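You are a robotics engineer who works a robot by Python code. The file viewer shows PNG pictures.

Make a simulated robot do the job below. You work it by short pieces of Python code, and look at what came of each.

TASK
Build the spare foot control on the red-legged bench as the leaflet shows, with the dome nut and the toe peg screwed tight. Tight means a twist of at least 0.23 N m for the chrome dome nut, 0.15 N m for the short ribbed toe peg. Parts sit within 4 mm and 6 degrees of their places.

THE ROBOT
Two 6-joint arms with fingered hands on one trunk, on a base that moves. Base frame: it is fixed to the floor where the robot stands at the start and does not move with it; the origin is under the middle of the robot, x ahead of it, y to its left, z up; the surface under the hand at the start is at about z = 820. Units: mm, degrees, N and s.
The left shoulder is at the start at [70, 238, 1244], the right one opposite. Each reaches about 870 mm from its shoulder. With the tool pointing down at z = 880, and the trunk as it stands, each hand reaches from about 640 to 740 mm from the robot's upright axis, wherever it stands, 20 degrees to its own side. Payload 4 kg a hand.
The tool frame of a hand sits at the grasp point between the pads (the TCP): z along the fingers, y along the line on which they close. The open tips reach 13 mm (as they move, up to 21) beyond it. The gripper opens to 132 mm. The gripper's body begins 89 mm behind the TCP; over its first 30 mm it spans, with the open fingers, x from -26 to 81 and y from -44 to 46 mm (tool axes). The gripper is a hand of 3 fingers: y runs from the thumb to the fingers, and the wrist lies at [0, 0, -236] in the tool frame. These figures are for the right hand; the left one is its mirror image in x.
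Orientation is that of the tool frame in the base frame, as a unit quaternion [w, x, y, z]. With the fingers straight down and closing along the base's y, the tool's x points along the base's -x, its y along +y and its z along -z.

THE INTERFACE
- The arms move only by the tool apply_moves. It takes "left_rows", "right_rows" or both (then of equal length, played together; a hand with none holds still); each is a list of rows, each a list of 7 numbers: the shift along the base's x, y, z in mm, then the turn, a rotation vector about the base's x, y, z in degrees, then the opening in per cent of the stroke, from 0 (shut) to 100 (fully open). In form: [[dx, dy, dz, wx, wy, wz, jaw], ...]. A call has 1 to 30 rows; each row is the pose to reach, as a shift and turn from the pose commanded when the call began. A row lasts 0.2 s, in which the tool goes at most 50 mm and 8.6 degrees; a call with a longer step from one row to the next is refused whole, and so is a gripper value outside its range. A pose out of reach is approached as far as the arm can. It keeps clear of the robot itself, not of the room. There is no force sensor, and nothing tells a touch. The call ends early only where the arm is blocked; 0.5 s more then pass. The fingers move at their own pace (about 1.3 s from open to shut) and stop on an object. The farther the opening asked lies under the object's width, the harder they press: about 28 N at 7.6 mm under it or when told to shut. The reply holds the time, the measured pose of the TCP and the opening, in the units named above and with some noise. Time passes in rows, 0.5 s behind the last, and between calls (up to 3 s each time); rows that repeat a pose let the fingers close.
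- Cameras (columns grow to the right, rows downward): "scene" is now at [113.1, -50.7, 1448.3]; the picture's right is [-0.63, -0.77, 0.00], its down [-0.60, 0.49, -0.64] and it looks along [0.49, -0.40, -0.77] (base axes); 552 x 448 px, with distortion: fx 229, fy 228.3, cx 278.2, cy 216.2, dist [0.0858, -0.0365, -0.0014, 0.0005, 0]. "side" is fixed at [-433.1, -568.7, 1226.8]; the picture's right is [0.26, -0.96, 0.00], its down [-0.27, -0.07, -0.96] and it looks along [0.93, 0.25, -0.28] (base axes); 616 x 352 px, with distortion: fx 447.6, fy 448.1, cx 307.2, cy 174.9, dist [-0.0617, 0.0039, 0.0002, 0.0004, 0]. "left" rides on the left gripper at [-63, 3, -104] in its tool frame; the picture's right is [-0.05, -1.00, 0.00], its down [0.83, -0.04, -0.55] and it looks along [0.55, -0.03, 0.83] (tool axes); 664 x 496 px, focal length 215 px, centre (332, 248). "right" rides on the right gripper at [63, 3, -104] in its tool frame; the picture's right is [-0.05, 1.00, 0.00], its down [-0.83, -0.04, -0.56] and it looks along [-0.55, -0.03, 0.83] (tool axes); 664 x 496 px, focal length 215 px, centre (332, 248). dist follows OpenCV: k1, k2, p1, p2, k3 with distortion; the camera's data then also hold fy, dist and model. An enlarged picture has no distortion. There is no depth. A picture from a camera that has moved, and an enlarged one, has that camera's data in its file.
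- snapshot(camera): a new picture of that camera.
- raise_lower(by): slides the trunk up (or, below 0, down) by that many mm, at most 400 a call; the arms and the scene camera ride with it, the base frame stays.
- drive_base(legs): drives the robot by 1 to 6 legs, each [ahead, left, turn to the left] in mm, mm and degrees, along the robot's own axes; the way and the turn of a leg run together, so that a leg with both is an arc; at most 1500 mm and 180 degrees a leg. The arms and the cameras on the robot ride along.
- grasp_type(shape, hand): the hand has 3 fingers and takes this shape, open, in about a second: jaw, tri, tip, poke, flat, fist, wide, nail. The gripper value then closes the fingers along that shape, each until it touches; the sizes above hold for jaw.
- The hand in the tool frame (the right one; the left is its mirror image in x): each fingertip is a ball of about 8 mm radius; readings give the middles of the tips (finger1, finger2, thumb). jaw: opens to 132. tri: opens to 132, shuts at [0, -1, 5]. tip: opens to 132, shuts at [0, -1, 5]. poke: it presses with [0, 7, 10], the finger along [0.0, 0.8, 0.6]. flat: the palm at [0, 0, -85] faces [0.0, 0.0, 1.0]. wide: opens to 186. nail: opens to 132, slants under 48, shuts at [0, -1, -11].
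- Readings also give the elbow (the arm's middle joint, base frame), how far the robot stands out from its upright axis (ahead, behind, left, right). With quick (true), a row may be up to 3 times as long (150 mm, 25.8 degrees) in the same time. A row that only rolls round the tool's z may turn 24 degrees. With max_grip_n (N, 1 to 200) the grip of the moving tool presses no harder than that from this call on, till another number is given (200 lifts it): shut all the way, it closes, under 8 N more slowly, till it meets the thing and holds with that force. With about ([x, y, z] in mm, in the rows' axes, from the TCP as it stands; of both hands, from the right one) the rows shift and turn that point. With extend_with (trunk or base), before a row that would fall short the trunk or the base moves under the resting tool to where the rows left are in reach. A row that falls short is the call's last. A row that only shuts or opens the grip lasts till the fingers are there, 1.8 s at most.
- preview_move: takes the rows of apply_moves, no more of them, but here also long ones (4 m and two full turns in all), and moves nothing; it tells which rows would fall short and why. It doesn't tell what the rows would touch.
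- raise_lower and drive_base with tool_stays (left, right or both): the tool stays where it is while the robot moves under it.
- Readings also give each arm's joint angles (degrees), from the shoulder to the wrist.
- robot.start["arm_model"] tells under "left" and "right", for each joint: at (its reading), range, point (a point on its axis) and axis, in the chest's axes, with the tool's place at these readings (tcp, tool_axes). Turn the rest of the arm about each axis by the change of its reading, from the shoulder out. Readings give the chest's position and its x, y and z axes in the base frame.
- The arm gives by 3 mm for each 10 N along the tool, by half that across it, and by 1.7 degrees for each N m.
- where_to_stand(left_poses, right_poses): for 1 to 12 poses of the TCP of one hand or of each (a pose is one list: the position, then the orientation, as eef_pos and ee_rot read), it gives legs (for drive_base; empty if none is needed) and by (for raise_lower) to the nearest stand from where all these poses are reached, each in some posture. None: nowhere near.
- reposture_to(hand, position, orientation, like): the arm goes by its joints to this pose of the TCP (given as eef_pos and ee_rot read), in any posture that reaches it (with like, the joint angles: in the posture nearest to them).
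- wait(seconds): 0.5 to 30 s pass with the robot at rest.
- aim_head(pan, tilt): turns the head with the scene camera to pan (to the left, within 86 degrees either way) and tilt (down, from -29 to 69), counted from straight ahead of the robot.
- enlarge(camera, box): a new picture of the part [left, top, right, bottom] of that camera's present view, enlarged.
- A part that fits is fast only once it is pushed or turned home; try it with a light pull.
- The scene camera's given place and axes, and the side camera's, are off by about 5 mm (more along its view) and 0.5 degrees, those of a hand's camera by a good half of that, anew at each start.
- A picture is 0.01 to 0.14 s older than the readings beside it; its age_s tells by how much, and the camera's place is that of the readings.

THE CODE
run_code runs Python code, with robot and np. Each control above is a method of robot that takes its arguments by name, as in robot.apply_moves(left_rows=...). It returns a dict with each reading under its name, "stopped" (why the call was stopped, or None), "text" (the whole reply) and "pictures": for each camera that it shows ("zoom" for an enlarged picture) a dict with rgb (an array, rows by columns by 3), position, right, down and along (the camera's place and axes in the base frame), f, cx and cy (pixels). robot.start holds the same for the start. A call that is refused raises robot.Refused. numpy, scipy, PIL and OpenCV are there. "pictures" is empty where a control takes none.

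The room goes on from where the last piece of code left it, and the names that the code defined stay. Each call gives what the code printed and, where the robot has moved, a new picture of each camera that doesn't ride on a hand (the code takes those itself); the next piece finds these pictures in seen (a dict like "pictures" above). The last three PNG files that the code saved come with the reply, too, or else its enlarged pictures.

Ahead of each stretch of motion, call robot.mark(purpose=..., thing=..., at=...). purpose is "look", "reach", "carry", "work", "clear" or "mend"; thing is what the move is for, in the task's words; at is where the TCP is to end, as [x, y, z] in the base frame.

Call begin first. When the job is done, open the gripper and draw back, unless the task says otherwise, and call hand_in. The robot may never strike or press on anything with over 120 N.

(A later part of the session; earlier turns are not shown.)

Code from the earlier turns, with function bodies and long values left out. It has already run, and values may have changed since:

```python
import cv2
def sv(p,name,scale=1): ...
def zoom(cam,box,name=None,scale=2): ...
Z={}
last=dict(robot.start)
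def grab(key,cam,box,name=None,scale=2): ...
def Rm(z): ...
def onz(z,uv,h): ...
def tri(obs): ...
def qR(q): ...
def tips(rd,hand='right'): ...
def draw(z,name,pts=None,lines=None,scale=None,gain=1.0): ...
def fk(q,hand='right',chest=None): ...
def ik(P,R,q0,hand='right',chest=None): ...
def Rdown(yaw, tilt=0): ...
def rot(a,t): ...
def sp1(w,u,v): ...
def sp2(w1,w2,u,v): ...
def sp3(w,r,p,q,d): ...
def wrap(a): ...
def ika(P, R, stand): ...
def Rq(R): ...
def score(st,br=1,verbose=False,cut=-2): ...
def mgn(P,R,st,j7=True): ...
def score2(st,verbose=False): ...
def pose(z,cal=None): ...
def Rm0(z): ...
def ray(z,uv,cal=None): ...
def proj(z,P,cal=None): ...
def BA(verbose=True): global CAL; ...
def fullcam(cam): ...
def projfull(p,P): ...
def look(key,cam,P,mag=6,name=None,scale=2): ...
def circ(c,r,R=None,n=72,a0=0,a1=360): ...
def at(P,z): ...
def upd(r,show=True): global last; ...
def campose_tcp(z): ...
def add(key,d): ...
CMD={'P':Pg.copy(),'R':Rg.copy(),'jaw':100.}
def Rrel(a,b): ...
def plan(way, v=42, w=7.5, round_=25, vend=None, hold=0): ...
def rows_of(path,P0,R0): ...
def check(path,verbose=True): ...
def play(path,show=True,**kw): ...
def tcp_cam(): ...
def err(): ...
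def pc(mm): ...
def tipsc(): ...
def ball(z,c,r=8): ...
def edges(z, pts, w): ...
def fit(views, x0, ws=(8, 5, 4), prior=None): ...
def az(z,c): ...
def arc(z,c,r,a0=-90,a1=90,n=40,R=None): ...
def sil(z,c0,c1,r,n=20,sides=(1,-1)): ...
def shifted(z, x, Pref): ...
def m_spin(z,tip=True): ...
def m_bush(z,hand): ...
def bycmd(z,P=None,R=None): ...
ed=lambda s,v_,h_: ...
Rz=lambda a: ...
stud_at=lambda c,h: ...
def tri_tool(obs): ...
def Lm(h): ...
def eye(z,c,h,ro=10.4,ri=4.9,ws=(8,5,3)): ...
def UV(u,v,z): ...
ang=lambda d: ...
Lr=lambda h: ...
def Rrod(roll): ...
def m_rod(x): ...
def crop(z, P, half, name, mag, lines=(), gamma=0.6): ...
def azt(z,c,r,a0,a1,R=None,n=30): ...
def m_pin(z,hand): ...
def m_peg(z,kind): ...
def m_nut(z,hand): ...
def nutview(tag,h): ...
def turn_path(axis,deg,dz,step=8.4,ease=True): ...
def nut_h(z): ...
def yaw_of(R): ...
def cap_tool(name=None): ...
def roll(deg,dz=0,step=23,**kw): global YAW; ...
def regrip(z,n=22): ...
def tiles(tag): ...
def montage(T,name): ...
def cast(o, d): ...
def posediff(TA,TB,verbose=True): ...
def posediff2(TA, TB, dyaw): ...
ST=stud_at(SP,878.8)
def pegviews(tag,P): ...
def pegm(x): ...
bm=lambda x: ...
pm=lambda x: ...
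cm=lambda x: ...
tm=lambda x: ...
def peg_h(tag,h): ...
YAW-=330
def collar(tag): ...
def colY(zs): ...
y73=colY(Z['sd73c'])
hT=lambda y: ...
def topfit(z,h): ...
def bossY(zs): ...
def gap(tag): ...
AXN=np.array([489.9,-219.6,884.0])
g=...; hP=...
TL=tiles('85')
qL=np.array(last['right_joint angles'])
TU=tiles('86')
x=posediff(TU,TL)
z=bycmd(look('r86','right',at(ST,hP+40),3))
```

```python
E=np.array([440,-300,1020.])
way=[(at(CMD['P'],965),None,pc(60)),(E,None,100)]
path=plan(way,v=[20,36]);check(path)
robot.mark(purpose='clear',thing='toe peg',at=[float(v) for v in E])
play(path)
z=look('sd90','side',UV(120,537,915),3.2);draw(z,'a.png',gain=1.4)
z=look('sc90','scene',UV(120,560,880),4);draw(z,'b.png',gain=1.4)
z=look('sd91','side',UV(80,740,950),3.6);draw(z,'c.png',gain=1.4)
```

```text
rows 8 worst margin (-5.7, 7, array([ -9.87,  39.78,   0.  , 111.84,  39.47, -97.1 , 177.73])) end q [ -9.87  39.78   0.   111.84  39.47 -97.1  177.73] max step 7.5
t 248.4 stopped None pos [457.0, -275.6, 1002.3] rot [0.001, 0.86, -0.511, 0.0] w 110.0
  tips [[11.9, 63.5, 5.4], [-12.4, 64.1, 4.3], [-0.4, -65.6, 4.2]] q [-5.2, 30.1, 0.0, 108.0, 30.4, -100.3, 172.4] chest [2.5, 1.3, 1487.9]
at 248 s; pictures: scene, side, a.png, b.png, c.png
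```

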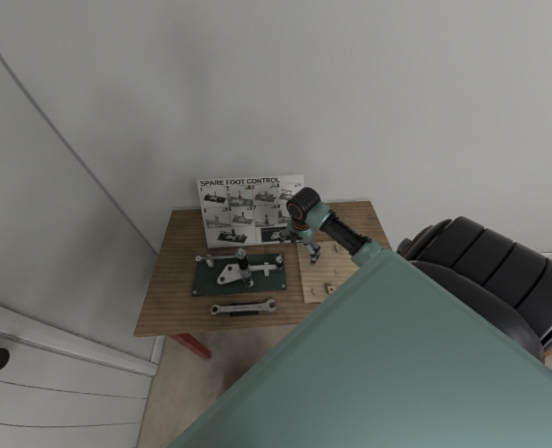

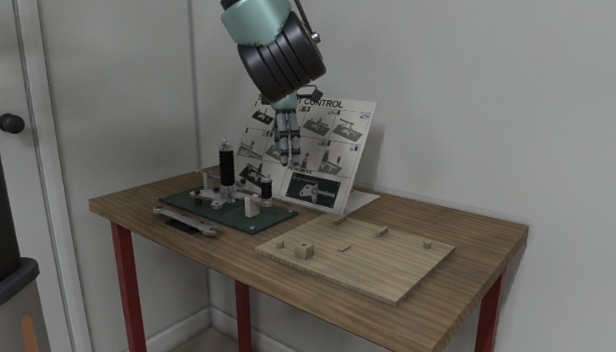

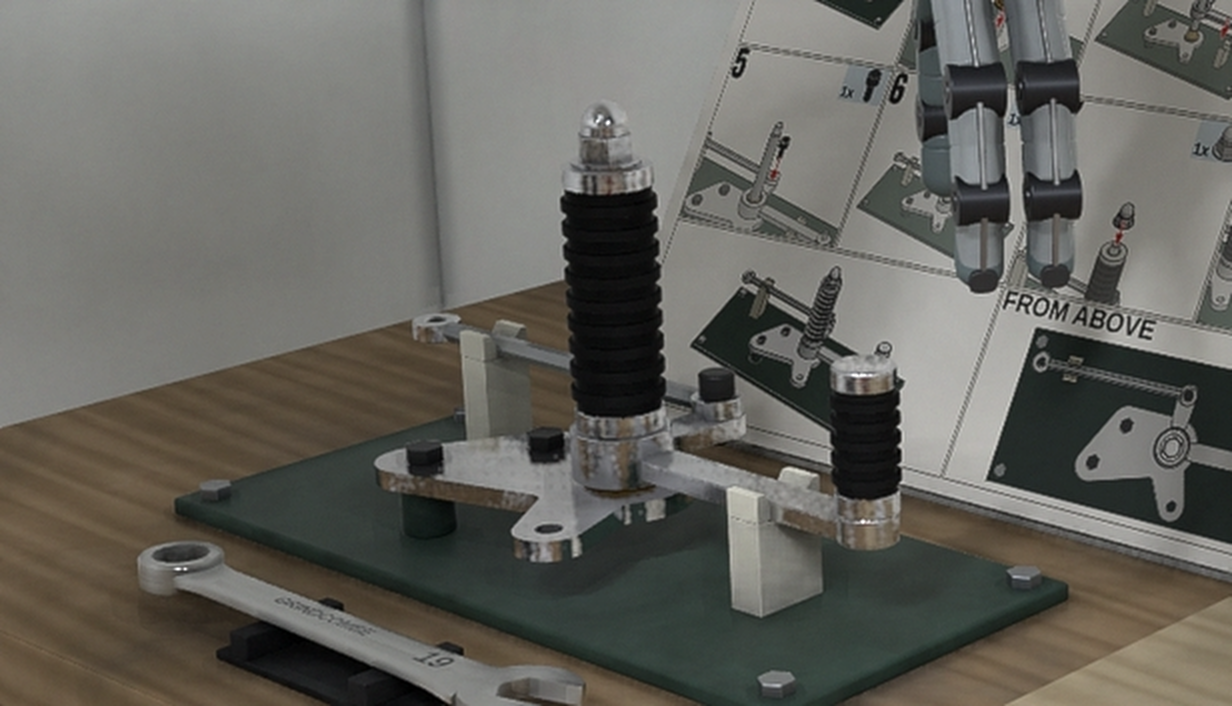

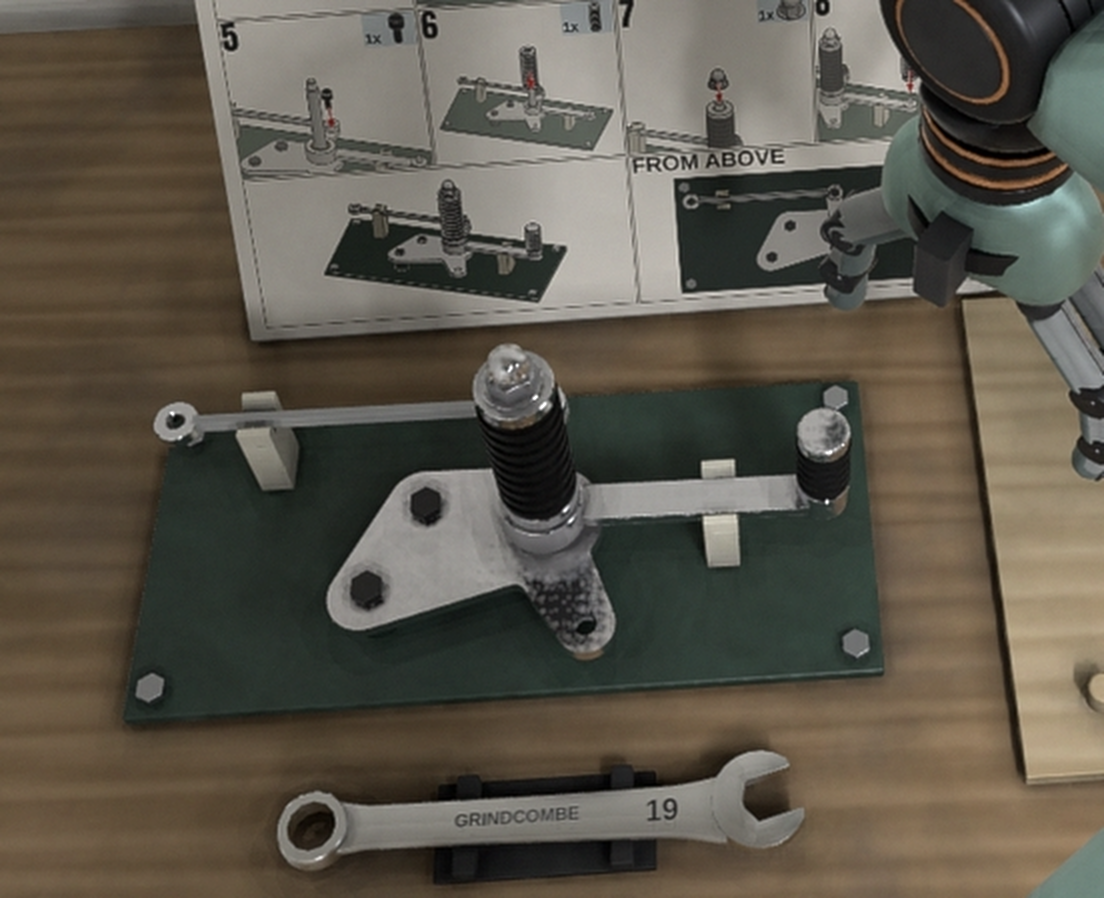

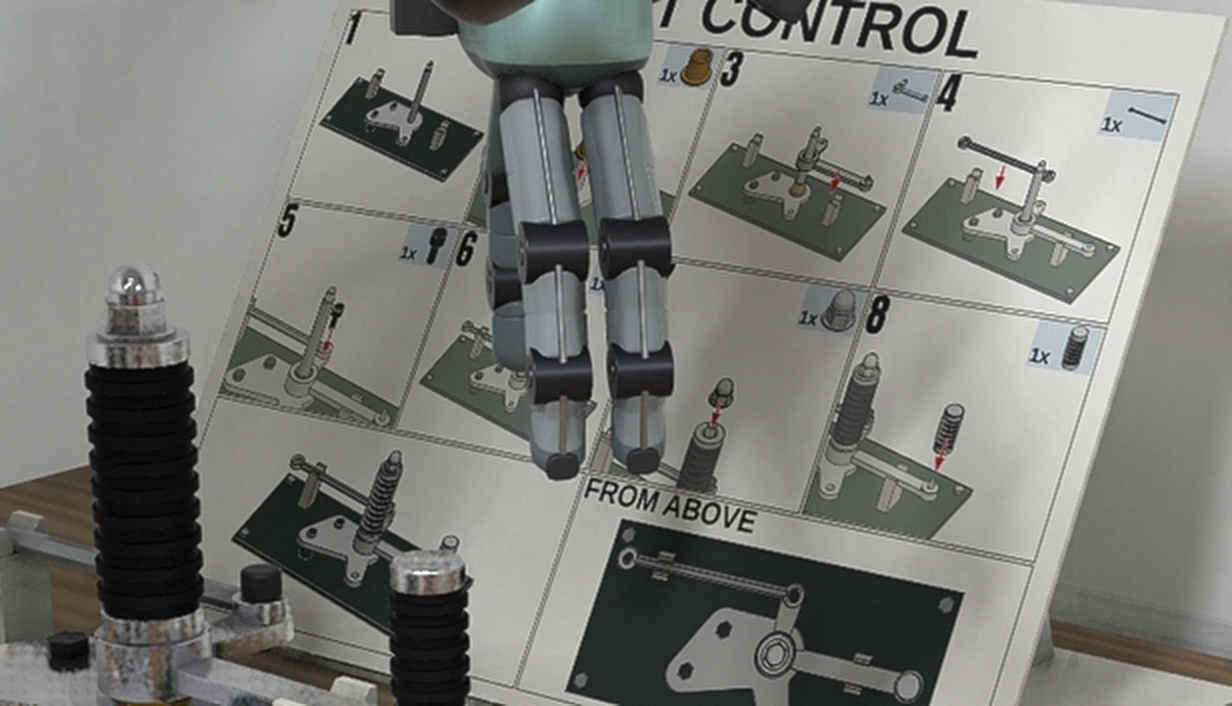

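```python
CMD.update(P=np.array(last['right_eef_pos']),jaw=85.0)
E=np.array([425,-345,1030.]);path=plan([(E,Rdown(YAW+32),100)],v=30,w=8)
if check(path)>-1:
    robot.mark(purpose='clear',thing='toe peg',at=[float(v) for v in E]);play(path)
z=look('sd92','side',UV(75,550,885),6);draw(z,'a.png',gain=1.4)
z=look('sd93','side',UV(180,560,940),6);draw(z,'b.png',gain=1.4)
z=look('sc93','scene',UV(60,600,860),2.6);draw(z,'c.png',gain=1.4)
```

```text
rows 6 worst margin (1.1, 0, array([ -5.75,  31.36,   0.  , 107.84,  31.71, -99.56, 170.94])) end q [-19.16  57.42   0.   113.22  53.18 -84.26 151.35] max step 7.2
t 250.0 stopped None pos [425.2, -345.7, 1031.4] rot [0.001, 0.967, -0.255, 0.0] w 130.1
  tips [[11.2, 73.6, 5.6], [-12.2, 73.8, 5.4], [0.1, -74.7, 4.2]] q [-19.3, 57.8, 0.0, 113.8, 53.2, -84.4, 151.4] chest [2.7, -0.6, 1488.2]
at 250 s; pictures: scene, side, a.png, b.png, c.png
```

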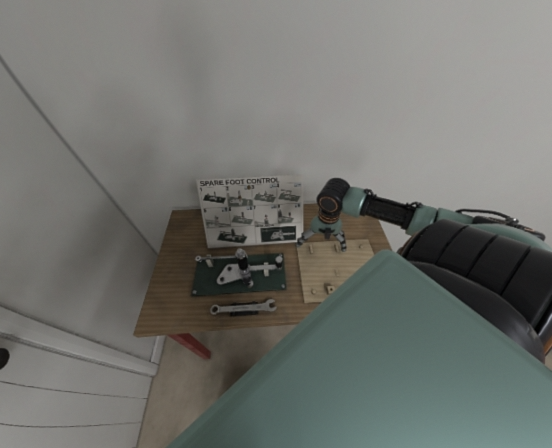

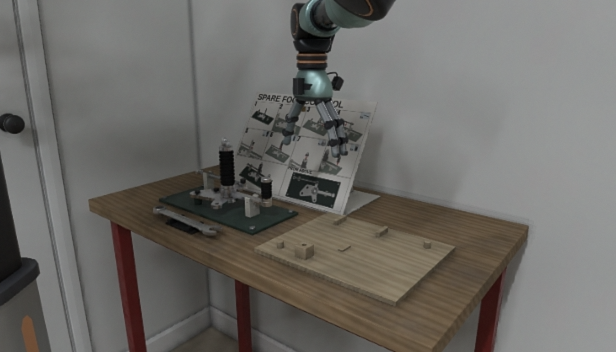

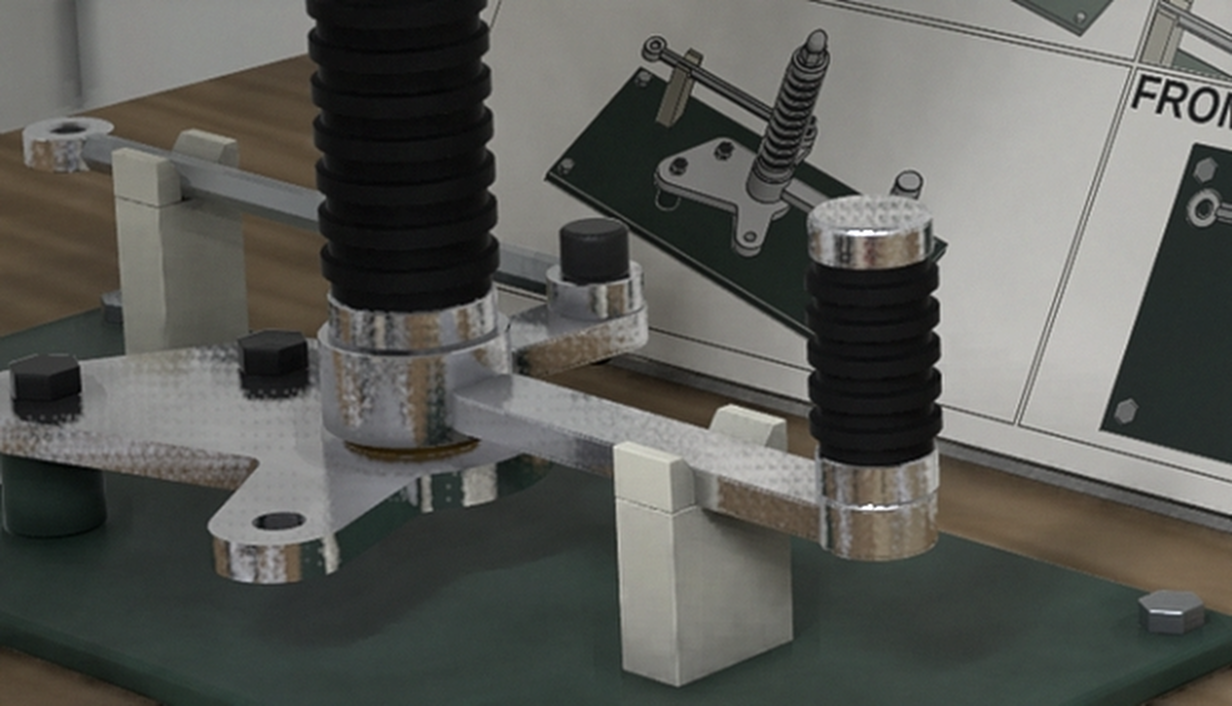

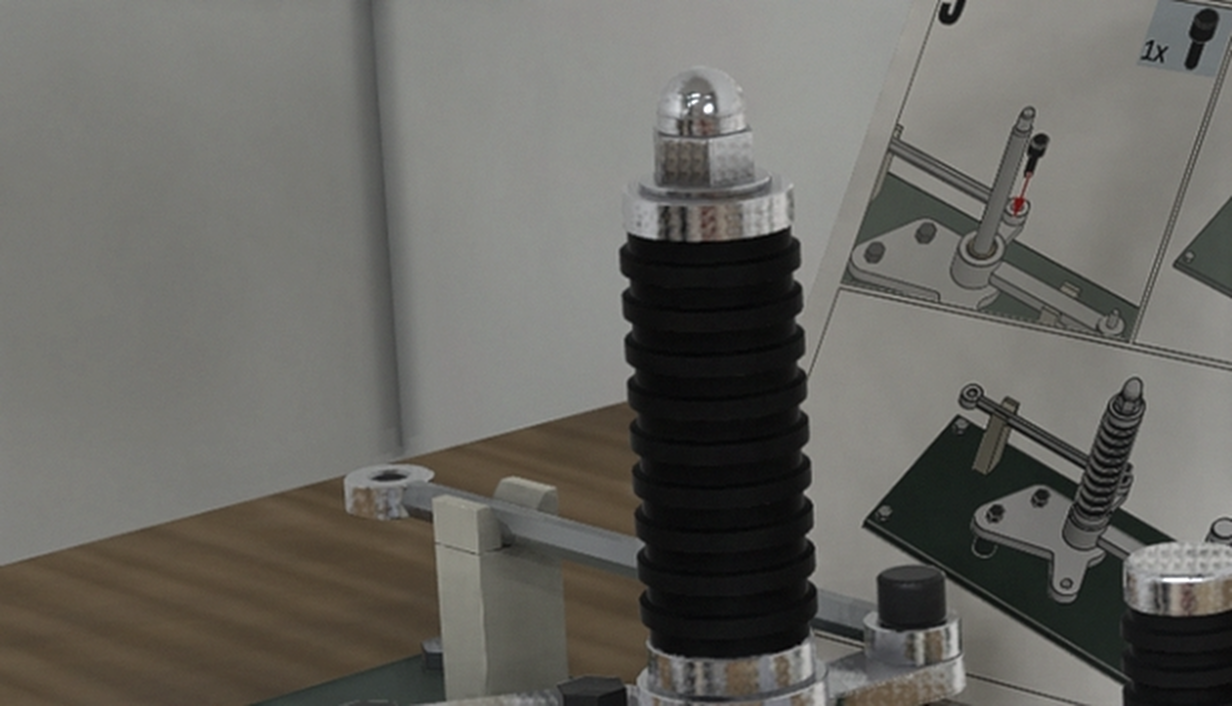

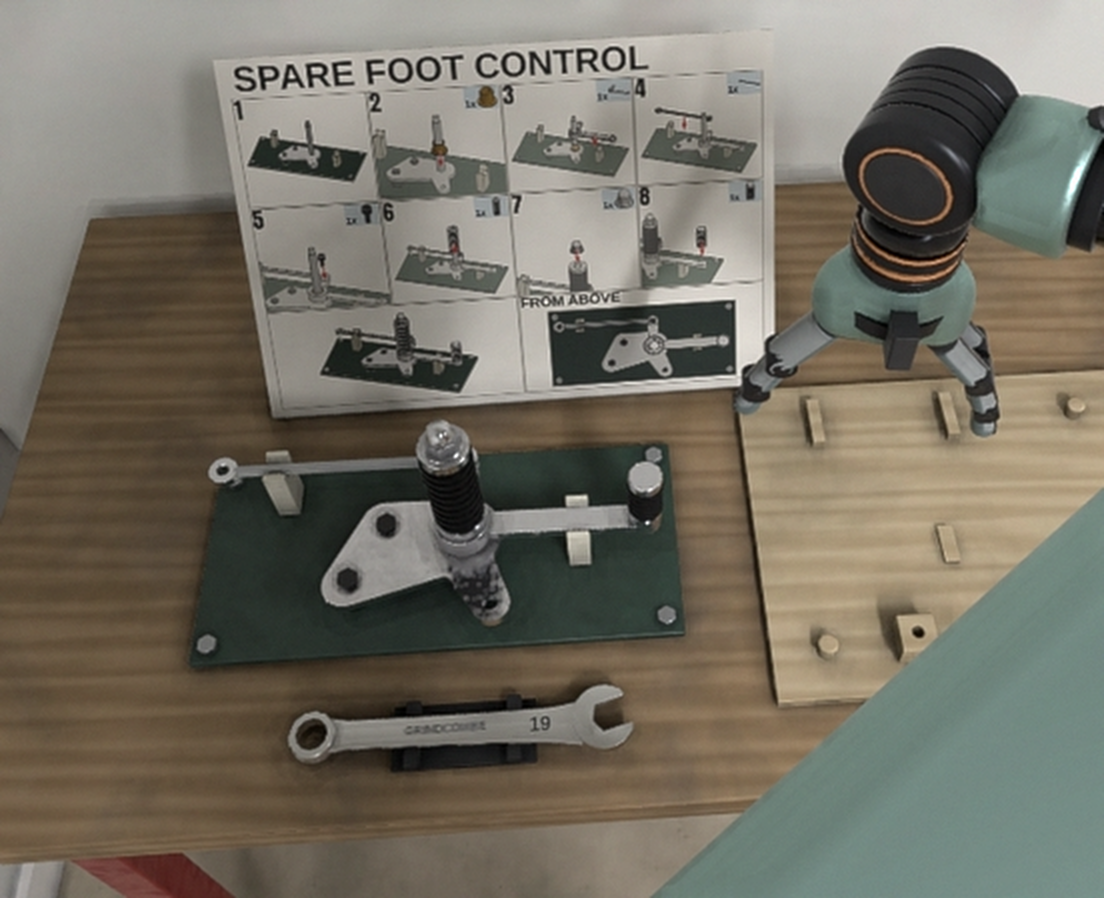

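Request:
hand_in()

```text
Handed in.
```

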